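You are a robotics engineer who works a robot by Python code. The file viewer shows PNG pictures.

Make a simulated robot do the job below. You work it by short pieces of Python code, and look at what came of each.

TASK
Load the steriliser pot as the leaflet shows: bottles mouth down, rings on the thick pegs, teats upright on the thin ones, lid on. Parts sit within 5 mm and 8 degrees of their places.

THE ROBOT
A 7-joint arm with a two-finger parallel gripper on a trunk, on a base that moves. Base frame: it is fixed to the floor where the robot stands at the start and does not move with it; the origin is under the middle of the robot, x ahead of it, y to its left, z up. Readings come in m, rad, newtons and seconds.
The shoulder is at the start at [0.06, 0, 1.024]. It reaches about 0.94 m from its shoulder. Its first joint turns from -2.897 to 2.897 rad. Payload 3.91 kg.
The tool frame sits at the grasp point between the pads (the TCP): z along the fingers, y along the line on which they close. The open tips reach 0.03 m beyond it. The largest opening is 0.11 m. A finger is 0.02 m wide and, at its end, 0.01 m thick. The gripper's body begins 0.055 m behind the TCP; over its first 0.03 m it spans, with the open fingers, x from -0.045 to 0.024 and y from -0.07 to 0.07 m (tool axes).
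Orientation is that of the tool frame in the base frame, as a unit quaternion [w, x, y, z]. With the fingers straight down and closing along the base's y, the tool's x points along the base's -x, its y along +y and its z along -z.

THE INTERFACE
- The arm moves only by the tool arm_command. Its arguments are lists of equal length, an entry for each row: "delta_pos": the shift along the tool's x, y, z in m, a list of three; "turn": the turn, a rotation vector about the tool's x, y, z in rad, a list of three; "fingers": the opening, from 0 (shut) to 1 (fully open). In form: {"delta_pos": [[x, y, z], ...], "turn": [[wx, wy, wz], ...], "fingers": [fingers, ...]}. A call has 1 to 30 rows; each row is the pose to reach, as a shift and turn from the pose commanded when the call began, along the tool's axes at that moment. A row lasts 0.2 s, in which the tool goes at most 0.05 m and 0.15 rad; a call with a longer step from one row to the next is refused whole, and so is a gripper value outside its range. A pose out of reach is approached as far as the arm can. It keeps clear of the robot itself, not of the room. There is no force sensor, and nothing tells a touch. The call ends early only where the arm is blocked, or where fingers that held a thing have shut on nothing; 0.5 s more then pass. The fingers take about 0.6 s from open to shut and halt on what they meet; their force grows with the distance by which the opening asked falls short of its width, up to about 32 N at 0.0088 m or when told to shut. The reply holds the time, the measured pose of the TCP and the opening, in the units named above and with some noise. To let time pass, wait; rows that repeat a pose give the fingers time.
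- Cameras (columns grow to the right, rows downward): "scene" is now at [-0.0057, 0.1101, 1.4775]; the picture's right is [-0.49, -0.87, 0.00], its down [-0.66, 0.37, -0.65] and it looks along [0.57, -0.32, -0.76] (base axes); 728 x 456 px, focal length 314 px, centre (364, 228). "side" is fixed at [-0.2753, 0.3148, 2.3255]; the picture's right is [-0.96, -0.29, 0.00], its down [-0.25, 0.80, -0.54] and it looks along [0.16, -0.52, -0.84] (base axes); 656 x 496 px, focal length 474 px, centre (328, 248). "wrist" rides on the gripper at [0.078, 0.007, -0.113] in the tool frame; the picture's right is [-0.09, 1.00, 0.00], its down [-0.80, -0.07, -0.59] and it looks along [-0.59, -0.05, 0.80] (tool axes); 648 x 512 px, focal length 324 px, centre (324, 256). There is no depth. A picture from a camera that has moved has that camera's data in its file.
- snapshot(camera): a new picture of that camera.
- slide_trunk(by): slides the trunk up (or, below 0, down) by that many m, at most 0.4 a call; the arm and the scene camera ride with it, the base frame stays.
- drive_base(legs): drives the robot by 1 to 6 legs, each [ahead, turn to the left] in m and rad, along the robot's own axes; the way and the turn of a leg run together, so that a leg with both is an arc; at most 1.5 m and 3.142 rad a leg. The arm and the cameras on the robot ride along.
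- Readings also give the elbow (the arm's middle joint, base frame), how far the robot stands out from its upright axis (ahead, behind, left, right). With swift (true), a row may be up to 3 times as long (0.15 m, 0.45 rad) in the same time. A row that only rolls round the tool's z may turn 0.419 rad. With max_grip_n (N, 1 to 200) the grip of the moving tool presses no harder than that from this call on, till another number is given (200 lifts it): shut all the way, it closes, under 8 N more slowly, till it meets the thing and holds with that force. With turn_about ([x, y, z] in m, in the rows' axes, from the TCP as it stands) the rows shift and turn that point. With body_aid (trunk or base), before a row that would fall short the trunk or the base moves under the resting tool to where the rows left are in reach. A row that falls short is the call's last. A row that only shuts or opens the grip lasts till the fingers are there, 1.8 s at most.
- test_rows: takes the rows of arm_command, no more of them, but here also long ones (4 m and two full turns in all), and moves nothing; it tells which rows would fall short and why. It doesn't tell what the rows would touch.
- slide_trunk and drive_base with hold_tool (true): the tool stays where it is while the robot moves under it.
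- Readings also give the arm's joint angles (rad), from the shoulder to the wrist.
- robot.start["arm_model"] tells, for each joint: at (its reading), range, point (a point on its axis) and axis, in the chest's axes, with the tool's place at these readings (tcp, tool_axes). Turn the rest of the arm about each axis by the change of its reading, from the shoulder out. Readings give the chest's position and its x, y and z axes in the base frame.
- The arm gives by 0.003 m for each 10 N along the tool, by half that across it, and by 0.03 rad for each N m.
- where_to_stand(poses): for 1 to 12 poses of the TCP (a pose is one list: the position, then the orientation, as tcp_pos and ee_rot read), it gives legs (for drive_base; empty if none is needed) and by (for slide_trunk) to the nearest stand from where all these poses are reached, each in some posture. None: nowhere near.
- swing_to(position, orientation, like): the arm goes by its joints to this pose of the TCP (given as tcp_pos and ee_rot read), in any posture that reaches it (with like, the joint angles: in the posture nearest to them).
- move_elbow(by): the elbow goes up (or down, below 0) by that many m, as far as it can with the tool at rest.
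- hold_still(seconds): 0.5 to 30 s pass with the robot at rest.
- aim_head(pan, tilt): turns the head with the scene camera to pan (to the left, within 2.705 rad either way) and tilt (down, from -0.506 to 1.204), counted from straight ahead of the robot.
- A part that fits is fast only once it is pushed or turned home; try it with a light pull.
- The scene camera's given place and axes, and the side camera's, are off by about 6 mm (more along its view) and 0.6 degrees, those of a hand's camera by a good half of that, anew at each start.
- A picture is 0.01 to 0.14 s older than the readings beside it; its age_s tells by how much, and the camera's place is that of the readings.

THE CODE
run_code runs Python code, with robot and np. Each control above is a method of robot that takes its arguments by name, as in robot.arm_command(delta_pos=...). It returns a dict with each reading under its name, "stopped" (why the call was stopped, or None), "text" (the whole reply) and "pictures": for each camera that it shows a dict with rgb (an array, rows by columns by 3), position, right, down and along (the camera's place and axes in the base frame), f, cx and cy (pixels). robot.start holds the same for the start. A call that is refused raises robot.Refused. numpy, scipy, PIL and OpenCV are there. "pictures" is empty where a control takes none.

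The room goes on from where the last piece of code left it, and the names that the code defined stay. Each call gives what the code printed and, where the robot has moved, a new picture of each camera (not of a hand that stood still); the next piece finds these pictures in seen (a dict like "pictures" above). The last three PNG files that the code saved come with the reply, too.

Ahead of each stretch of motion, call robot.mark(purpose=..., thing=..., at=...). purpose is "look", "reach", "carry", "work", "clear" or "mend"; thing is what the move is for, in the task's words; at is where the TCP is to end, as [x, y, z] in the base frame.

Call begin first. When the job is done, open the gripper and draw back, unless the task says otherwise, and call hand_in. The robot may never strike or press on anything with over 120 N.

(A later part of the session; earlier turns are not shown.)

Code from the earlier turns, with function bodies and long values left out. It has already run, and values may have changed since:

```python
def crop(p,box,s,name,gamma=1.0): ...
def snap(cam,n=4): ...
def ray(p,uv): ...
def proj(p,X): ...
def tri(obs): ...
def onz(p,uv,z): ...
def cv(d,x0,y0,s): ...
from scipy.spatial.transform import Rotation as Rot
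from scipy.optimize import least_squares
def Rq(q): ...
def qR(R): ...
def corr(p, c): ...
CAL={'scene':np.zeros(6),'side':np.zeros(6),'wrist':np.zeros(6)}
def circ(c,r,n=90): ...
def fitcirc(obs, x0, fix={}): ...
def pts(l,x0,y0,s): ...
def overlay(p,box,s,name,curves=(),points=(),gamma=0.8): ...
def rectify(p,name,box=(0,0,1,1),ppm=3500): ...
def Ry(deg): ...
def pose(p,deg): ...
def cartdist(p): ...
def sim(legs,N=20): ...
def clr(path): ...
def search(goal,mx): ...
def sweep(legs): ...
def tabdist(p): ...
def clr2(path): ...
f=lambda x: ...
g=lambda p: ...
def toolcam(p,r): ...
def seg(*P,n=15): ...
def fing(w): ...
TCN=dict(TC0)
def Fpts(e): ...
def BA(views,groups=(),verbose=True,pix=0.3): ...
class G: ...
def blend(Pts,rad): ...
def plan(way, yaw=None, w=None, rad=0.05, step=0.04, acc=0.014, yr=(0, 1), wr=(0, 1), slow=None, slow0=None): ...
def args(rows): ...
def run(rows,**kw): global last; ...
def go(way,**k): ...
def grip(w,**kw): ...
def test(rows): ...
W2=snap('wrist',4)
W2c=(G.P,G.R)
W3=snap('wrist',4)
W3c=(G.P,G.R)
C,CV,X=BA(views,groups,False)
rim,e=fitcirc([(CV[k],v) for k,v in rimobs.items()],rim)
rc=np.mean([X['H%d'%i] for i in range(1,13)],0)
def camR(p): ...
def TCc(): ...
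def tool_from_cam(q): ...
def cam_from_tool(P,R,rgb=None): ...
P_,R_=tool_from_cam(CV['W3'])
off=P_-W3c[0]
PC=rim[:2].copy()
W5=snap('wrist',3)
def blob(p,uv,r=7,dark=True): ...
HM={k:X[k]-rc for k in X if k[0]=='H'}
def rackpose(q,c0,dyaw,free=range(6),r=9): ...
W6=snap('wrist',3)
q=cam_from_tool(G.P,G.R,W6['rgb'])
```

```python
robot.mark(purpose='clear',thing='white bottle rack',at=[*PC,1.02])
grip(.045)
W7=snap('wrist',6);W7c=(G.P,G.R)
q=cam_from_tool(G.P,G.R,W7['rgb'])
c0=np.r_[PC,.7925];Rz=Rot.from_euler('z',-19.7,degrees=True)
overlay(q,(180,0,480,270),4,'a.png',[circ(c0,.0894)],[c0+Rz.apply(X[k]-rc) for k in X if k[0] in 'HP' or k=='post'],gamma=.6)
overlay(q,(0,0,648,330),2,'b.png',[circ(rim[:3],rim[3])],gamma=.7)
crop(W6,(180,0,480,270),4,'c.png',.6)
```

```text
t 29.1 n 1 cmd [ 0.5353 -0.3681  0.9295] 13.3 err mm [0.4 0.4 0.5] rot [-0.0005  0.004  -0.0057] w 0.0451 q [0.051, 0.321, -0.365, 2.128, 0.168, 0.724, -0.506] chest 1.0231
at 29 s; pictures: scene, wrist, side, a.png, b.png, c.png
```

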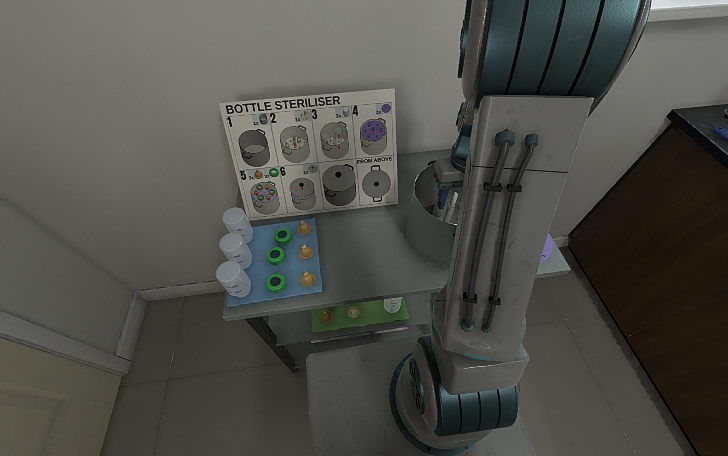

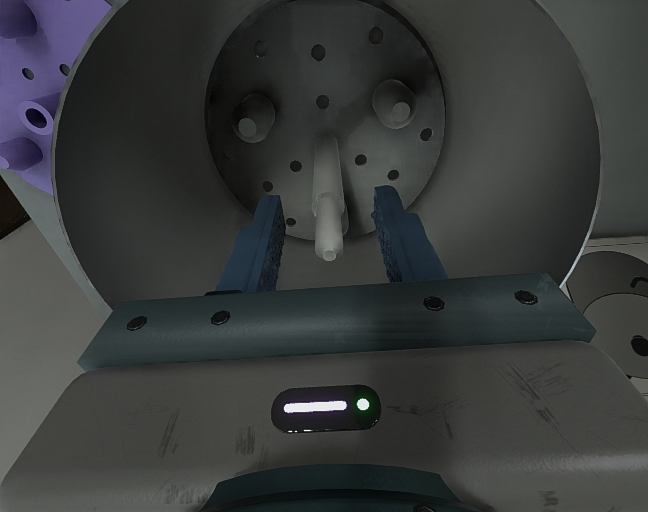

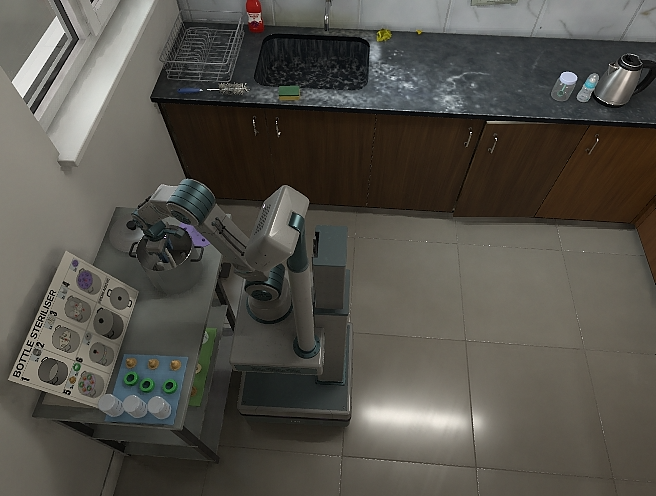

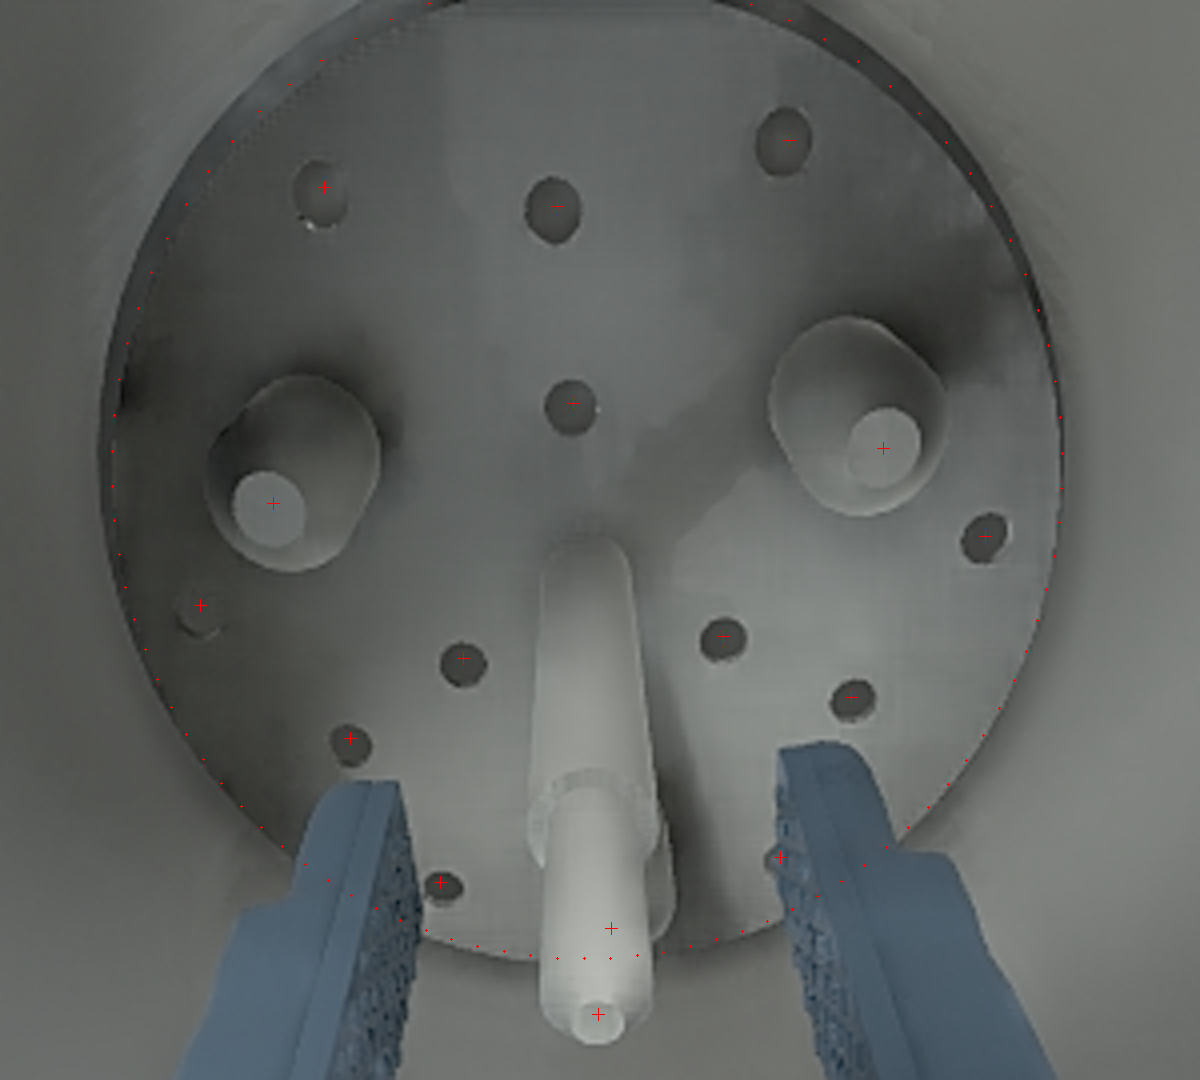

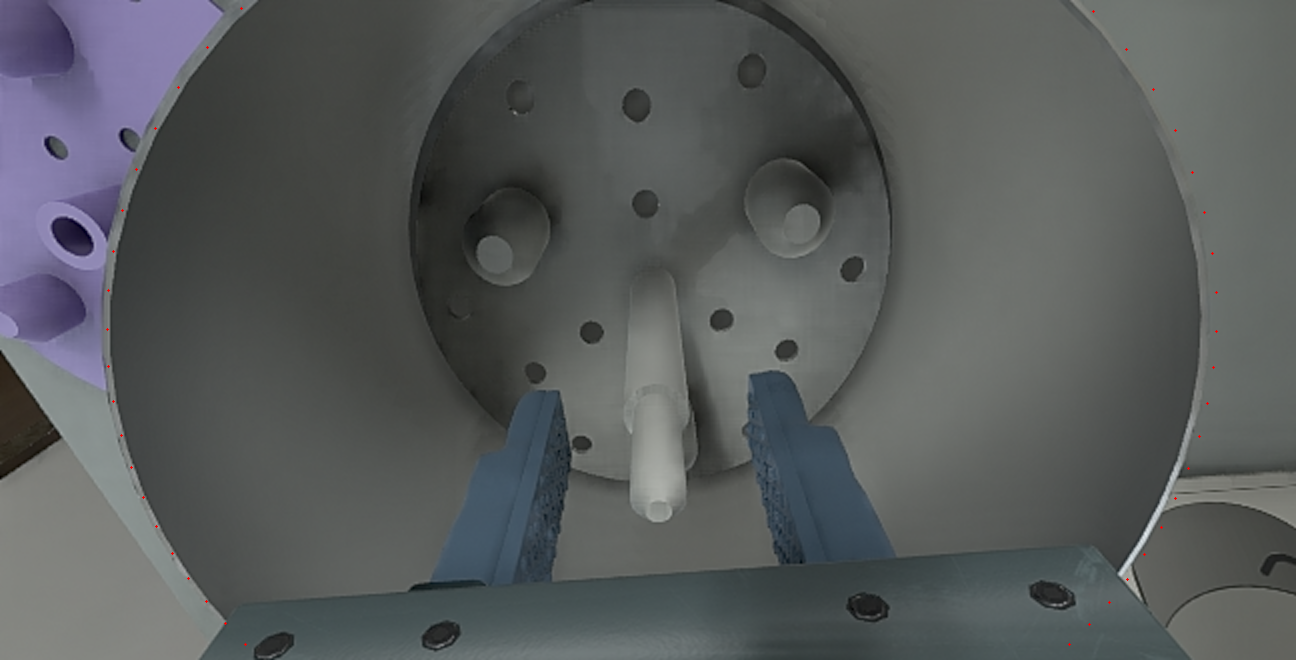

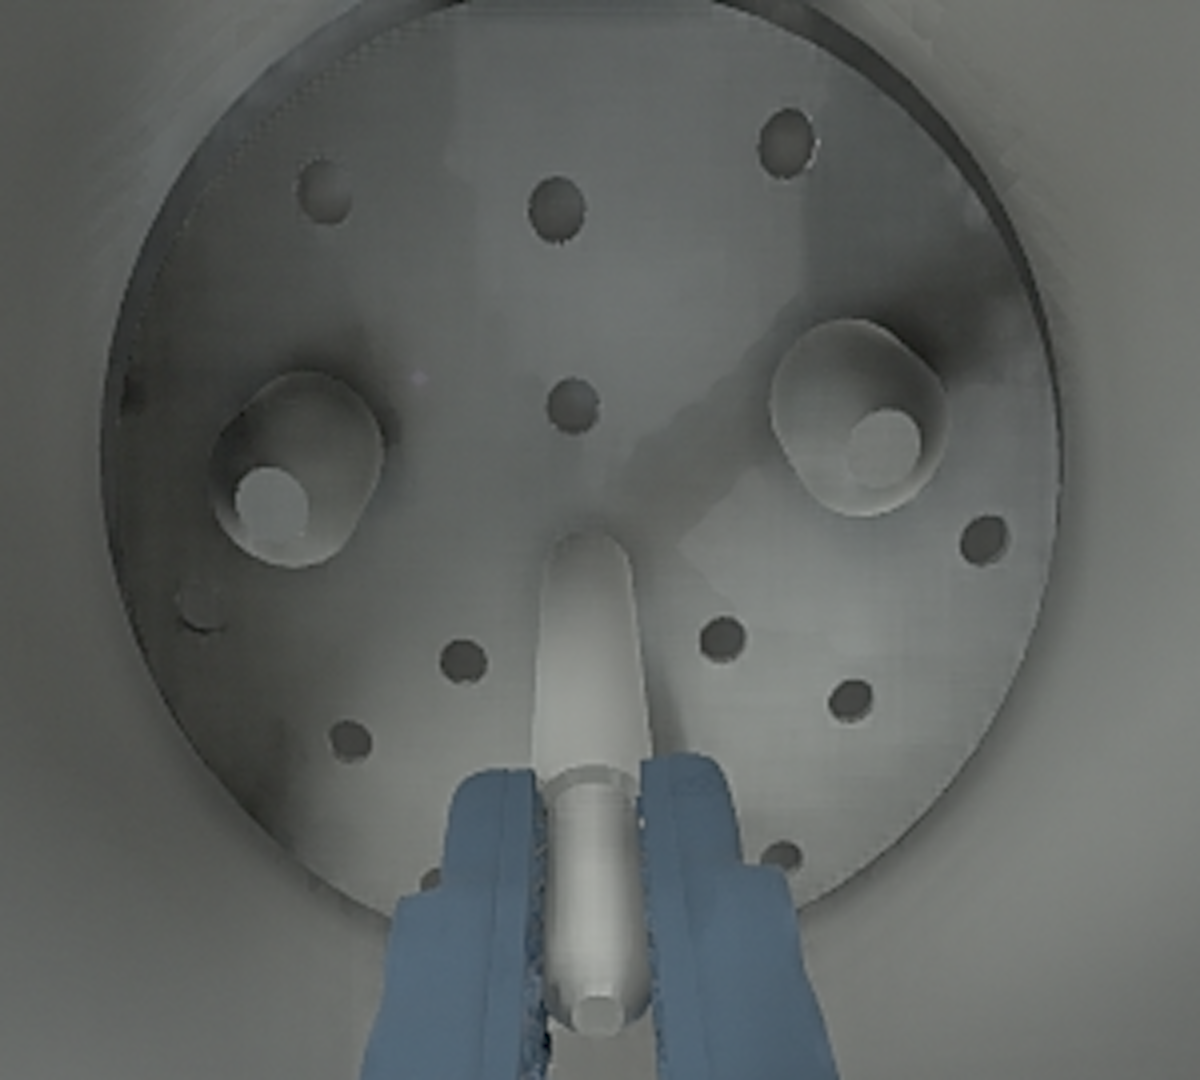

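```python
o7=cv(dict(H8=(321,194),H7=(553,210),H5=(784,142),H6=(571,408),H12=(463,665),H11=(351,745),H3=(723,639),H2=(853,701),H4=(986,538),P2=(269,509),P3=(884,447),post=(598,1023)),180,0,4)
RM={k:X[k]-rc for k in X if k[0] in 'HP' or k=='post'}
def fitmodel(q,o,M,x0,free):
    x0=np.array(x0,float)
    def f(x):
        v=x0.copy();v[free]=x
        return np.concatenate([proj(q,v[:3]+(Rot.from_rotvec([v[3],v[4],0])*Rot.from_rotvec([0,0,v[5]])).apply(M[k]))-o[k] for k in o])
    s=least_squares(f,x0[free],loss='soft_l1',x_scale=.01);v=x0.copy();v[free]=s.x
    print('fit',v,'rms',s.fun.std());return v
v1=fitmodel(q,o7,RM,[*c0,0,0,-.34],[0,1,2,5]);v2=fitmodel(corr(W7,CAL['wrist']),o7,RM,[*c0,0,0,-.34],[0,1,2,5])
rv=(v1+v2)/2;RC=rv[:3];RA=32.7+np.degrees(rv[5])
PEG={k:RC[:2]+.055*np.array([np.cos(np.radians(RA+d)),np.sin(np.radians(RA+d))]) for k,d in(('P1',0),('P3',120),('P2',-120))};print(RA,PEG)
b=X['B3']
robot.mark(purpose='reach',thing='first bottle',at=[b[0],b[1],.888])
go([[G.P[0],G.P[1],1.04],[b[0],b[1],1.0],[b[0],b[1],.935]],yaw=14,w=.08,rad=[.055,.065],wr=(.25,.7),step=.045)
W8=snap('wrist',3);W8c=(G.P,G.R)
q=cam_from_tool(G.P,G.R,W8['rgb'])
overlay(q,(100,30,460,300),3,'a.png',[circ(X[k],.027) for k in('B1','B2','B3')]+[circ([*X['B3'][:2],.7824],.019)],[X[k] for k in 'R1 R2 R3 T1 T2 T3'.split()])
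```

```text
fit [ 0.5361 -0.3682  0.7936  0.      0.     -0.3352] rms 0.32587729824483413
fit [ 0.5356 -0.3686  0.7941  0.      0.     -0.3402] rms 0.27285513804538486
13.350832531252916 {'P1': array([ 0.5894, -0.3557]), 'P3': array([ 0.4981, -0.3284]), 'P2': array([ 0.5201, -0.4211])}
t 33.3 n 18 cmd [0.3341 0.1105 0.935 ] 14.0 err mm [ 1.2 -1.1 -0.6] rot [-0.0017 -0.0022  0.0024] w 0.0797 q [-0.782, 0.436, 0.129, 1.894, -0.079, 0.819, 0.953] chest 1.0231
at 33 s; pictures: scene, wrist, side, a.png
```

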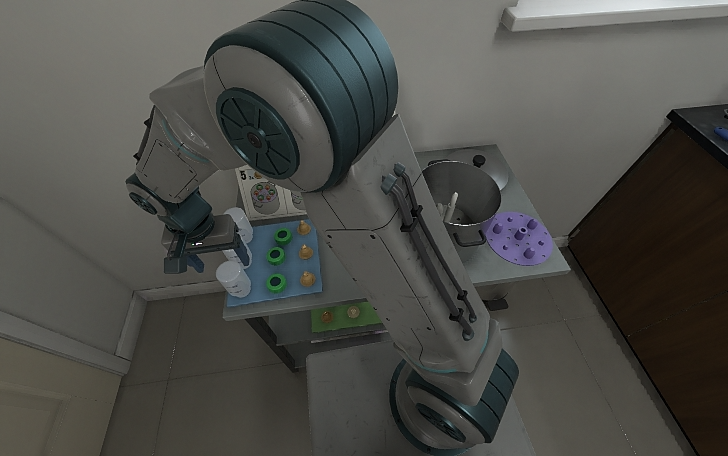

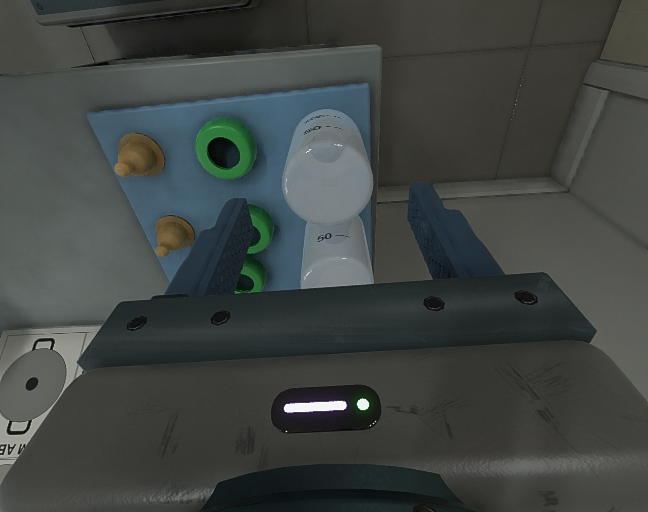

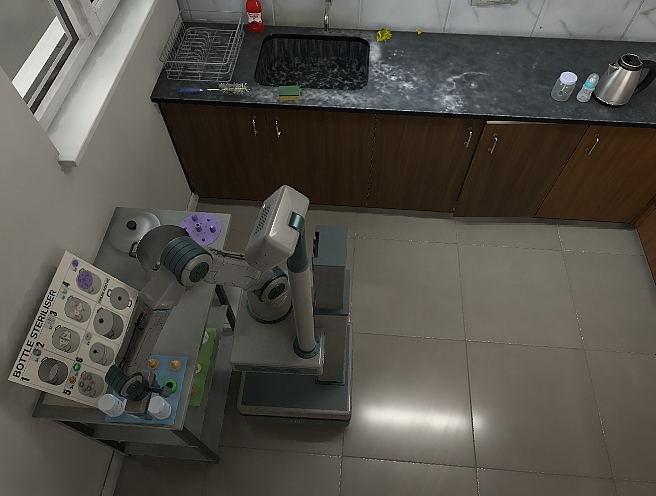

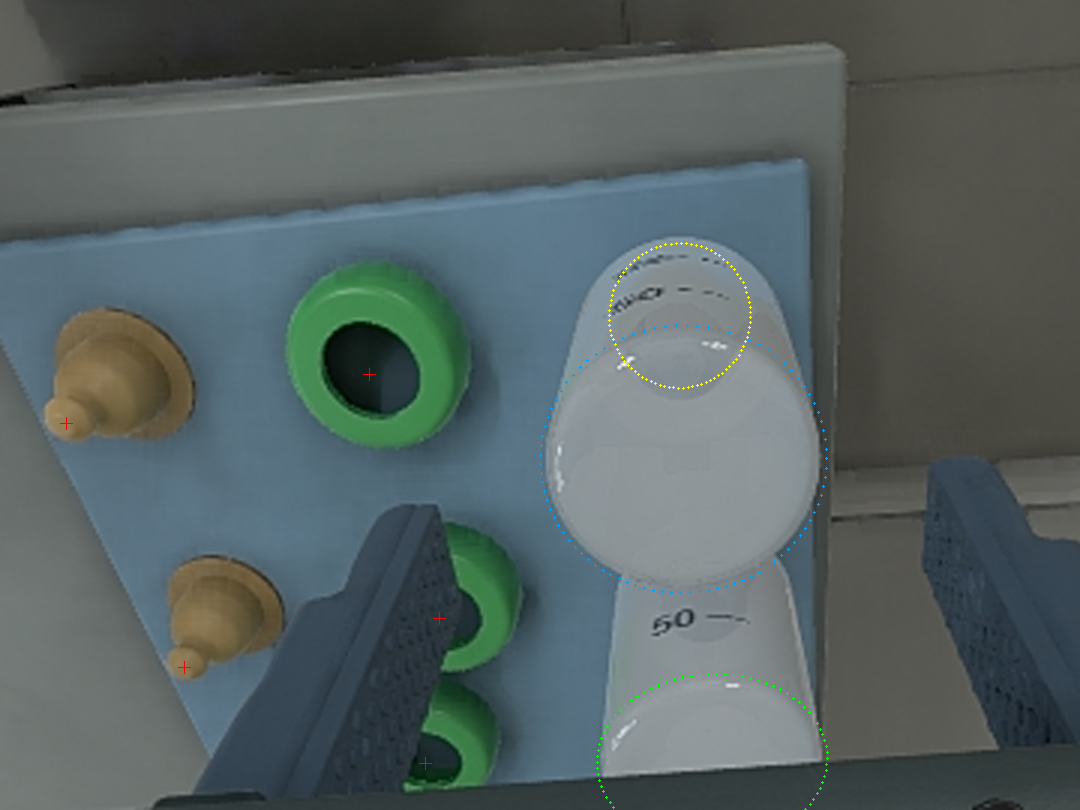

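```python
go([[b[0]-.0007,b[1]+.0002,.8885]],step=.02)
grip(0,max_grip_n=20)
W9=snap('wrist',3)
q=cam_from_tool(G.P,G.R,W9['rgb'])
overlay(q,(230,90,430,300),5,'a.png',[circ([*G.P[:2],.877],.026),circ([*G.P[:2],.81],.026)])
```

```text
t 34.5 n 4 cmd [0.3334 0.1107 0.8885] 14.0 err mm [ 1.1  1.  -0.4] rot [-0.0037 -0.0025  0.0024] w 0.0797 q [-0.794, 0.517, 0.117, 1.927, -0.094, 0.707, 0.969] chest 1.0231
t 36.1 n 1 cmd [0.3334 0.1107 0.8885] 14.0 err mm [1.1 1.1 0.1] rot [0.     0.     0.0024] w 0.051 q [-0.792, 0.515, 0.119, 1.929, -0.093, 0.703, 0.967] chest 1.0231
at 36 s; pictures: scene, wrist, side, a.png
```

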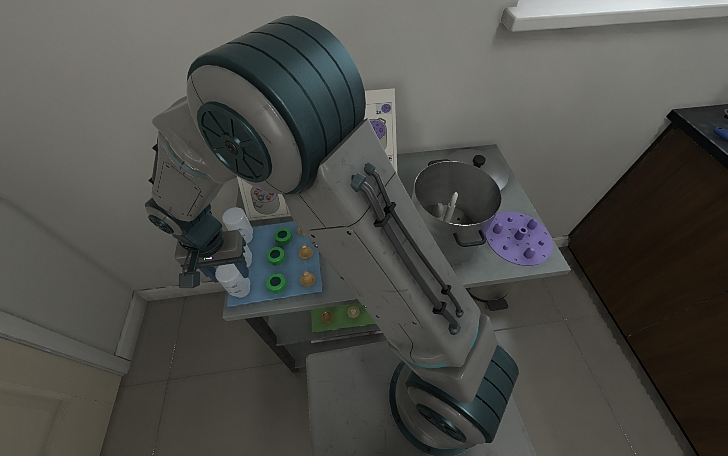

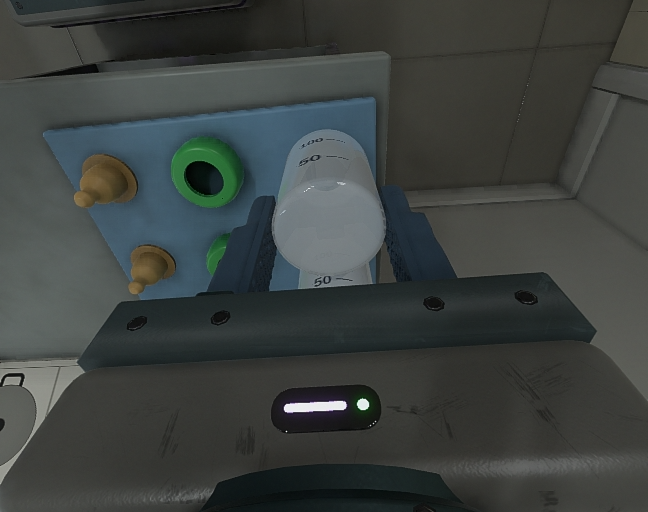

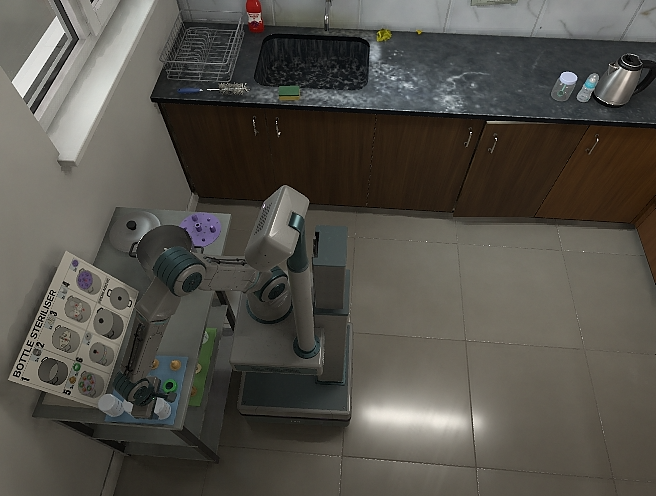

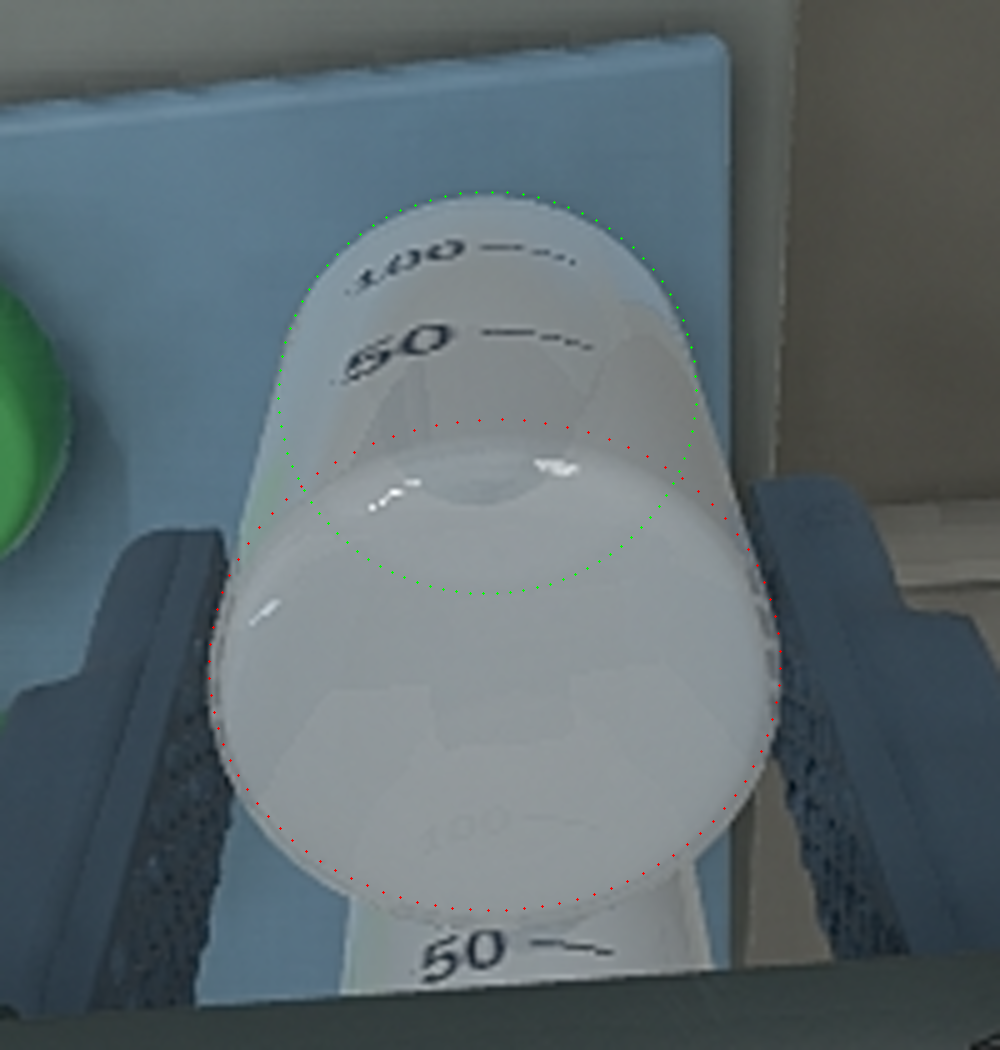

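```python
sil=pts([(210,680),(225,770),(280,860),(380,915),(500,931),(620,905),(720,830),(770,735),(781,660)],230,90,5)
print(fitcirc([(q,sil)],[*G.P[:2],.877,.026],{3:.026}),fitcirc([(q,sil)],[*G.P[:2],.877,.026],{2:.877}),G.P)
zg=G.P[2]
def fwd(yaw): return np.array([np.cos(np.radians(yaw)),np.sin(np.radians(yaw))])
tg=PEG['P1']-.001*fwd(13.3)
robot.mark(purpose='carry',thing='first bottle',at=[*tg,.90])
go([[G.P[0],G.P[1],1.05],[*tg,1.115],[*tg,1.045]],yaw=13.3,rad=[.11,.06],step=.042,acc=.012,slow0=(.008,.008))
W10=snap('wrist',4)
q=cam_from_tool(G.P,G.R,W10['rgb'])
overlay(q,(180,0,480,290),4,'a.png',[circ(G.P+[0,0,.877-zg],.026),circ(G.P+[0,0,.81-zg],.026),circ(rim[:3],rim[3]),circ([*PEG['P1'],RC[2]+.04],.0055,16),circ([*PEG['P1'],RC[2]],.0125,24)],[[*RC[:2],RC[2]+.145]],gamma=.6)
```

```text
(array([0.3354, 0.1108, 0.878 , 0.026 ]), np.float64(0.5942640267815111)) (array([0.336 , 0.1109, 0.877 , 0.0262]), np.float64(0.5942640251683685)) [0.3334 0.1107 0.8885]
t 40.7 n 21 cmd [ 0.5884 -0.356   1.045 ] 13.3 err mm [ 0.3 -0.2  1.7] rot [ 0.002   0.0002 -0.0015] w 0.051 q [0.04, 0.265, -0.346, 1.812, 0.105, 1.084, -0.41] chest 1.0231
at 41 s; pictures: scene, wrist, side, a.png
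```

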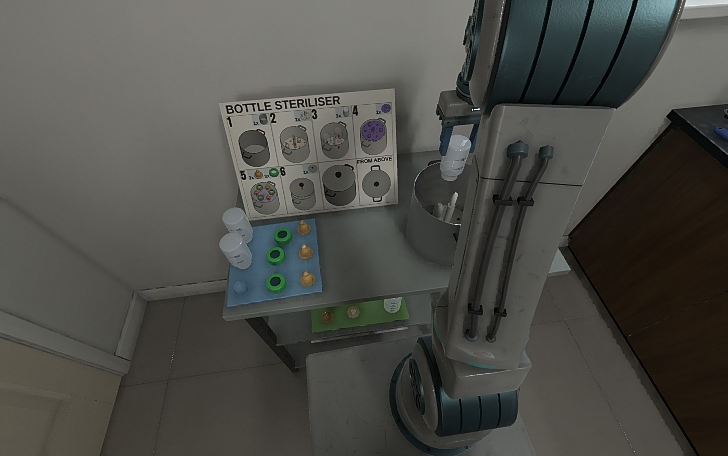

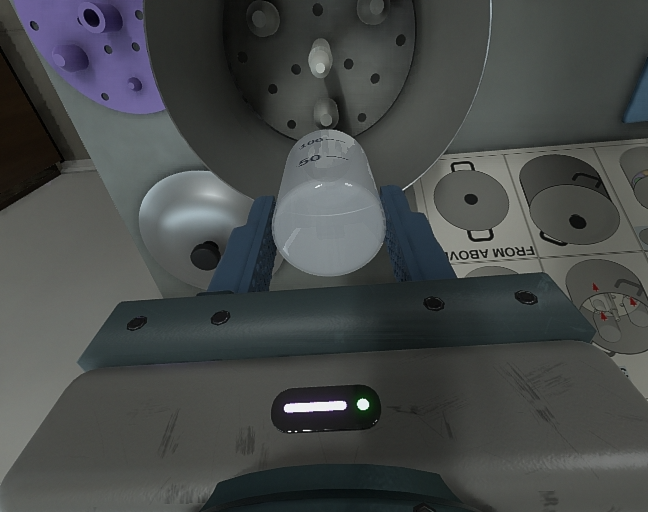

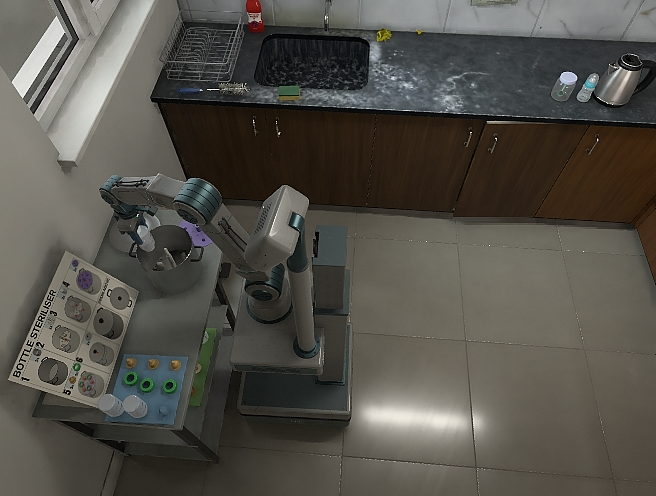

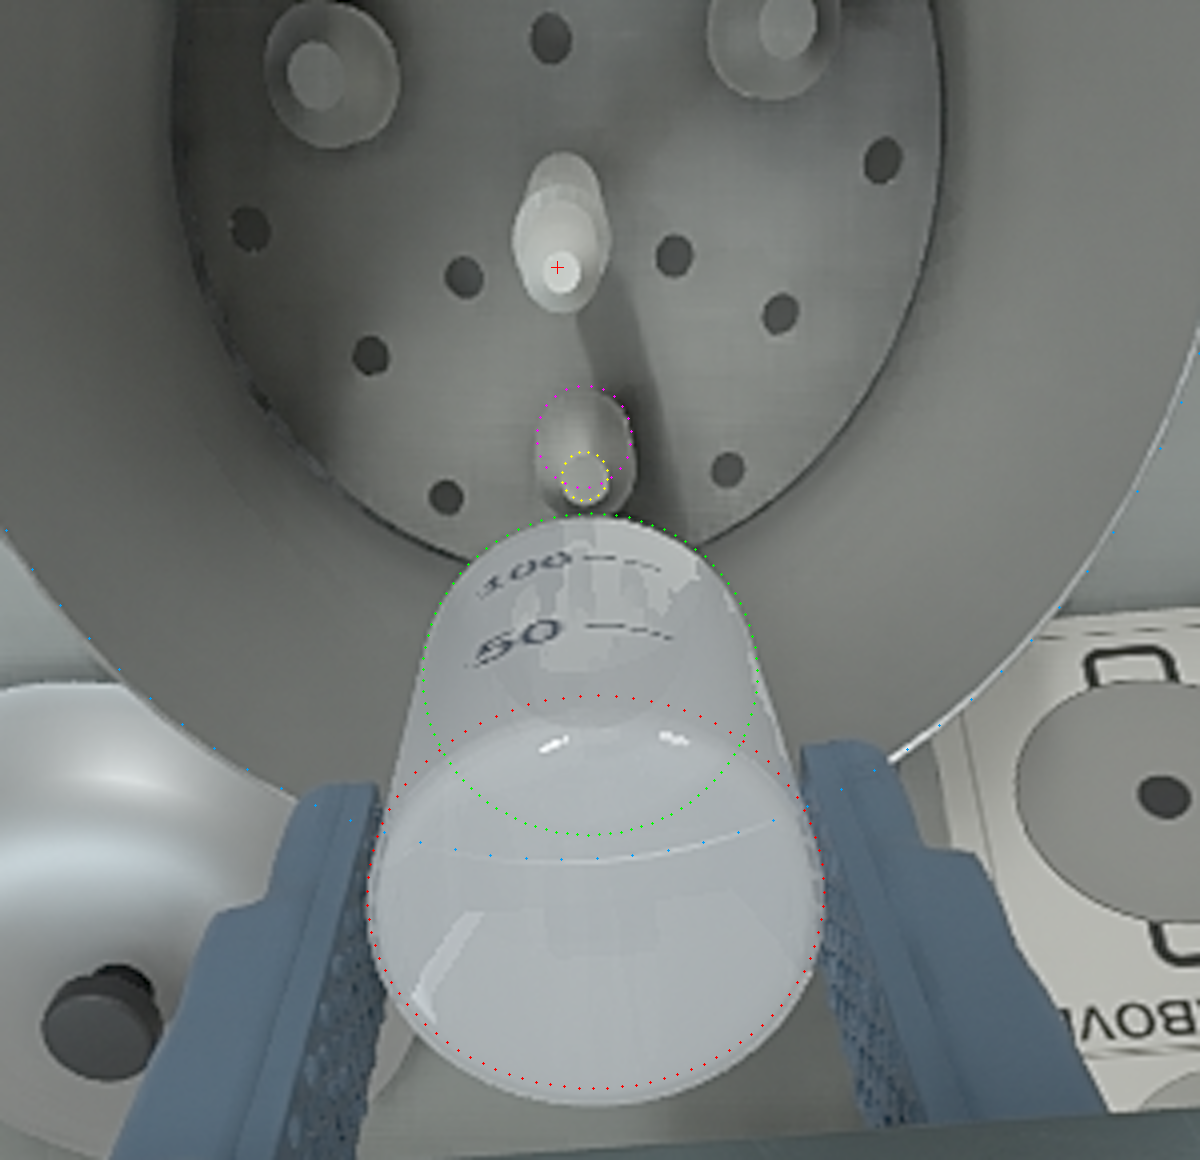

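```python
go([[*tg,.8995]],step=.025,slow=(.05,.009))
W11=snap('wrist',3)
q=cam_from_tool(G.P,G.R,W11['rgb'])
overlay(q,(180,0,480,290),4,'a.png',[circ(G.P+[0,0,.877-zg],.026),circ(G.P+[0,0,.81-zg],.026)],[[*RC[:2],RC[2]+.145]],gamma=.6)
```

```text
t 43.1 n 11 cmd [ 0.5884 -0.356   0.8995] 13.3 err mm [ 0.1 -0.6 -0.1] rot [0.0037 0.0025 0.0005] w 0.051 q [0.073, 0.48, -0.316, 1.979, 0.223, 0.717, -0.511] chest 1.0237
at 43 s; pictures: scene, wrist, side, a.png
```

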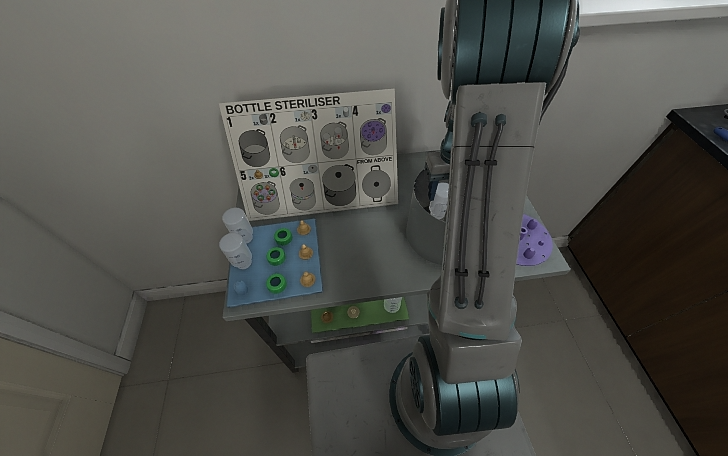

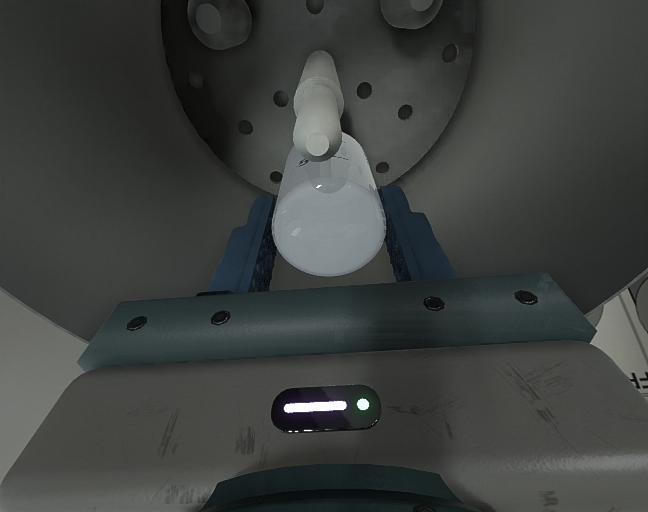

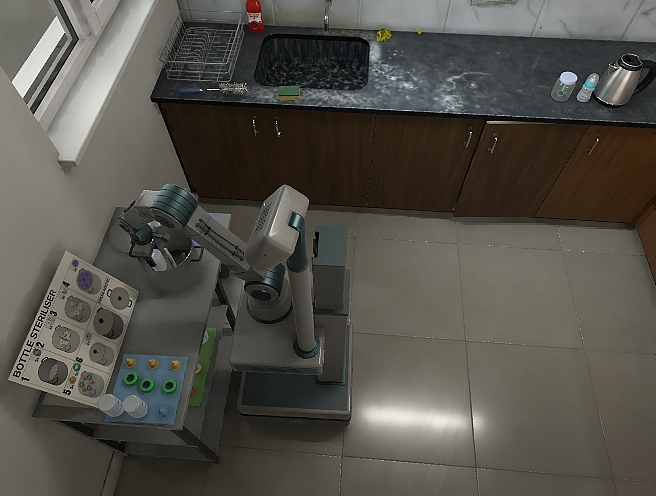

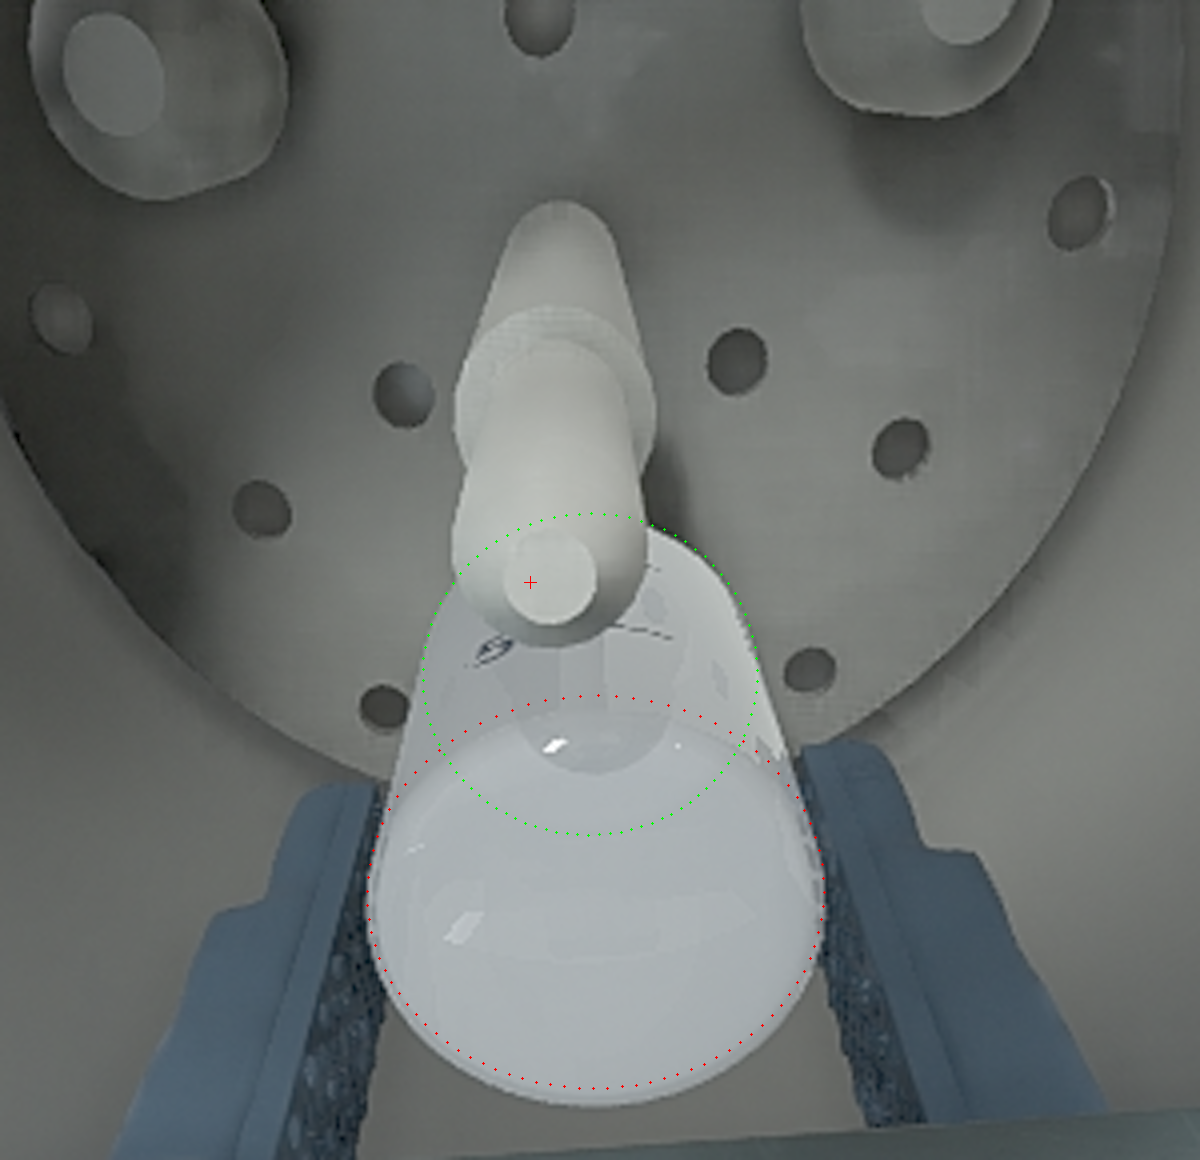

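```python
robot.mark(purpose='clear',thing='first bottle',at=[*tg,1.0])
grip(.066)
W12=snap('wrist',3)
q=cam_from_tool(G.P,G.R,W12['rgb'])
overlay(q,(230,90,430,300),4,'b.png',[circ(G.P+[0,0,.877-zg],.026),circ(G.P+[0,0,.81-zg],.026)],gamma=.6)
b=X['B2']
robot.mark(purpose='reach',thing='second bottle',at=[b[0],b[1],.8885])
go([[G.P[0],G.P[1],1.04],[b[0],b[1],1.0],[b[0],b[1],.935]],yaw=30,w=.08,rad=[.055,.065],wr=(.25,.7),yr=(.2,.85),step=.045)
W13=snap('wrist',3);W13c=(G.P,G.R)
q=cam_from_tool(G.P,G.R,W13['rgb'])
overlay(q,(40,0,460,300),3,'a.png',[circ(X[k]-[0,0,.001],.026) for k in('B1','B2')],[X[k] for k in 'R1 R2 R3 T1 T2 T3'.split()])
```

```text
t 43.7 n 1 cmd [ 0.5884 -0.356   0.8995] 13.3 err mm [ 0.1 -0.5  0.1] rot [0.0037 0.0025 0.0005] w 0.0658 q [0.073, 0.48, -0.316, 1.979, 0.225, 0.717, -0.511] chest 1.0237
t 47.8 n 18 cmd [0.4069 0.129  0.935 ] 30.0 err mm [1.2 0.8 0.1] rot [-0.0019 -0.0005 -0.0036] w 0.0789 q [-0.768, 0.545, 0.009, 1.702, -0.007, 0.897, 0.506] chest 1.0231
at 48 s; pictures: scene, wrist, side, b.png, a.png
```

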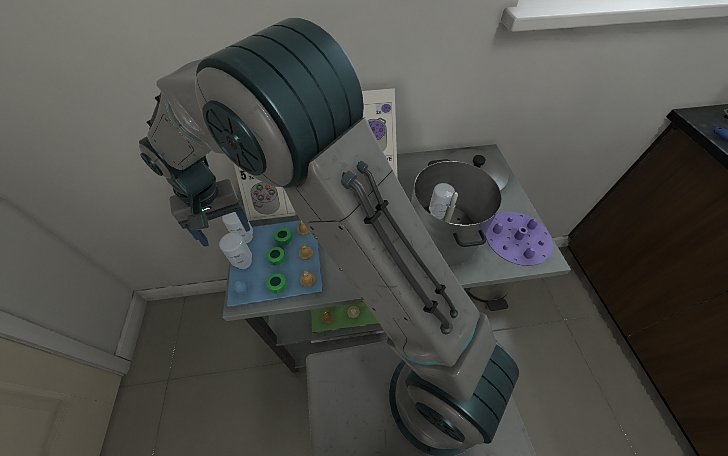

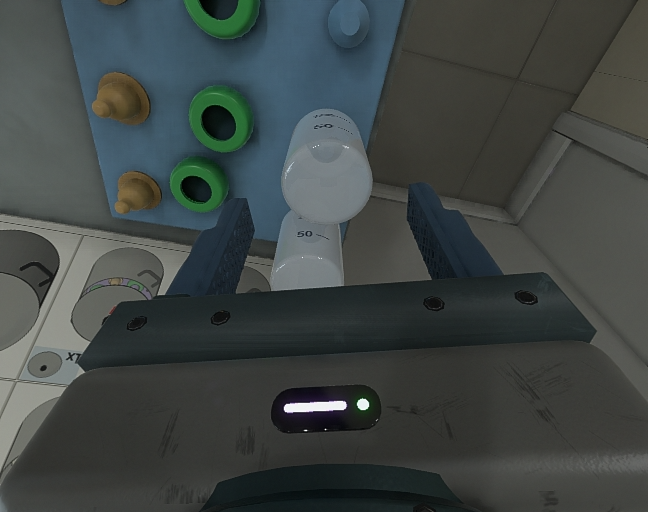

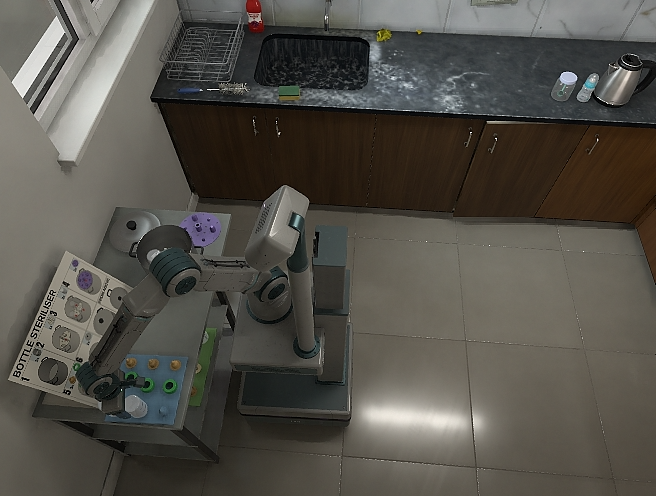

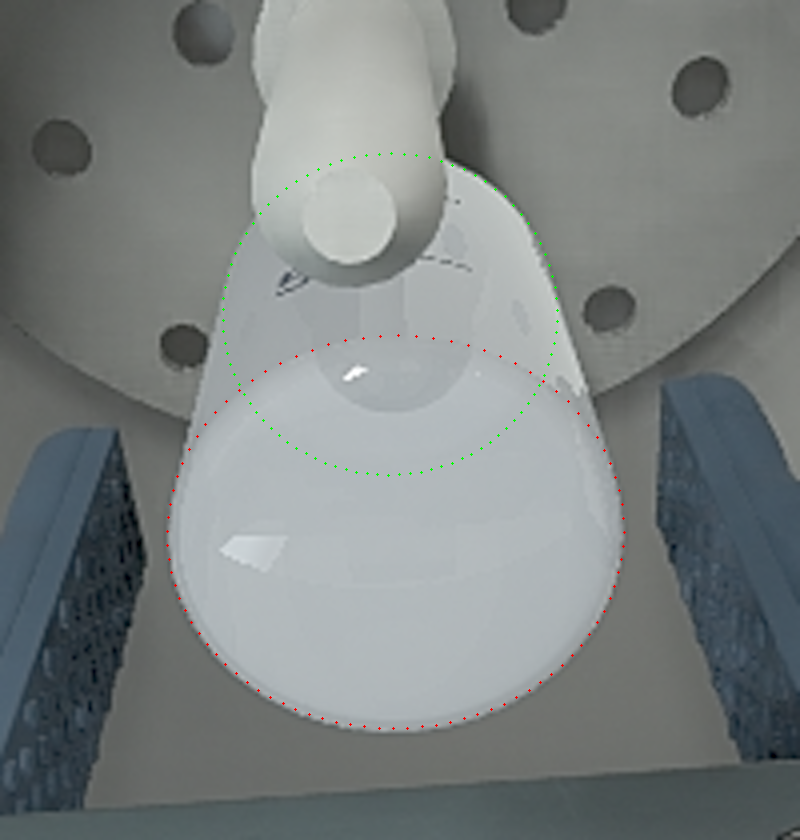

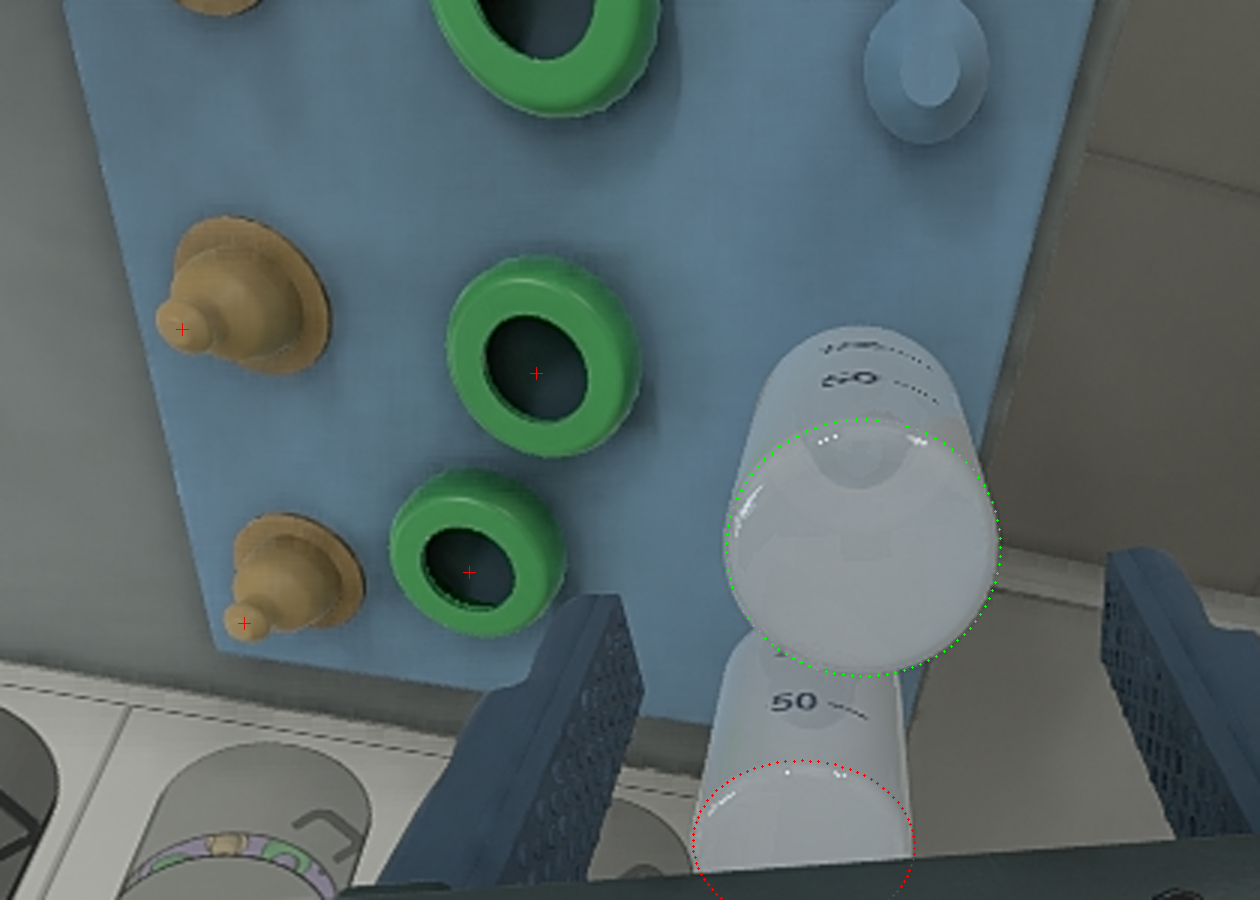

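```python
go([[b[0],b[1]-.0003,.8885]],step=.02)
r=grip(0);assert .049<r['width']<.054
tg=PEG['P2']+[0,.0006]-.0005*fwd(73.3)
robot.mark(purpose='carry',thing='second bottle',at=[*tg,.8982])
go([[G.P[0],G.P[1],1.065],[*tg,1.115],[*tg,1.045]],yaw=73.3,rad=[.12,.06],step=.042,acc=.012,slow0=(.008,.008),yr=(.15,.9))
W14=snap('wrist',4)
def bottleview(W,peg):
    q=cam_from_tool(G.P,G.R,W['rgb'])
    overlay(q,(180,0,480,290),4,'a.png',[circ(G.P+[0,0,.877-zg],.026),circ(G.P+[0,0,.81-zg],.026),circ(rim[:3],rim[3]),circ([*peg,RC[2]+.04],.0055,16),circ([*peg,RC[2]],.0125,24)]+[circ([*PEG[k],.8875],.026) for k in PEG if PEG[k] is not peg],[[*RC[:2],RC[2]+.145]],gamma=.6)
bottleview(W14,PEG['P2'])
```

```text
t 49.0 n 4 cmd [0.4069 0.1287 0.8885] 30.0 err mm [ 0.3  0.7 -0.8] rot [-0.0044  0.0009 -0.0036] w 0.0789 q [-0.766, 0.613, 0.009, 1.738, -0.009, 0.791, 0.506] chest 1.0231
t 50.6 n 1 cmd [0.4069 0.1287 0.8885] 30.0 err mm [ 0.3  1.1 -0.6] rot [-0.0063  0.0004 -0.0036] w 0.05 q [-0.768, 0.614, 0.009, 1.737, -0.01, 0.792, 0.506] chest 1.0231
t 55.5 n 22 cmd [ 0.52  -0.421  1.045] 73.3 err mm [-1.6 -0.6 -0.8] rot [ 0.002   0.004  -0.0023] w 0.0499 q [0.045, 0.129, -0.497, 1.997, 0.072, 1.035, -1.611] chest 1.0231
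at 55 s; pictures: scene, wrist, side, a.png
```

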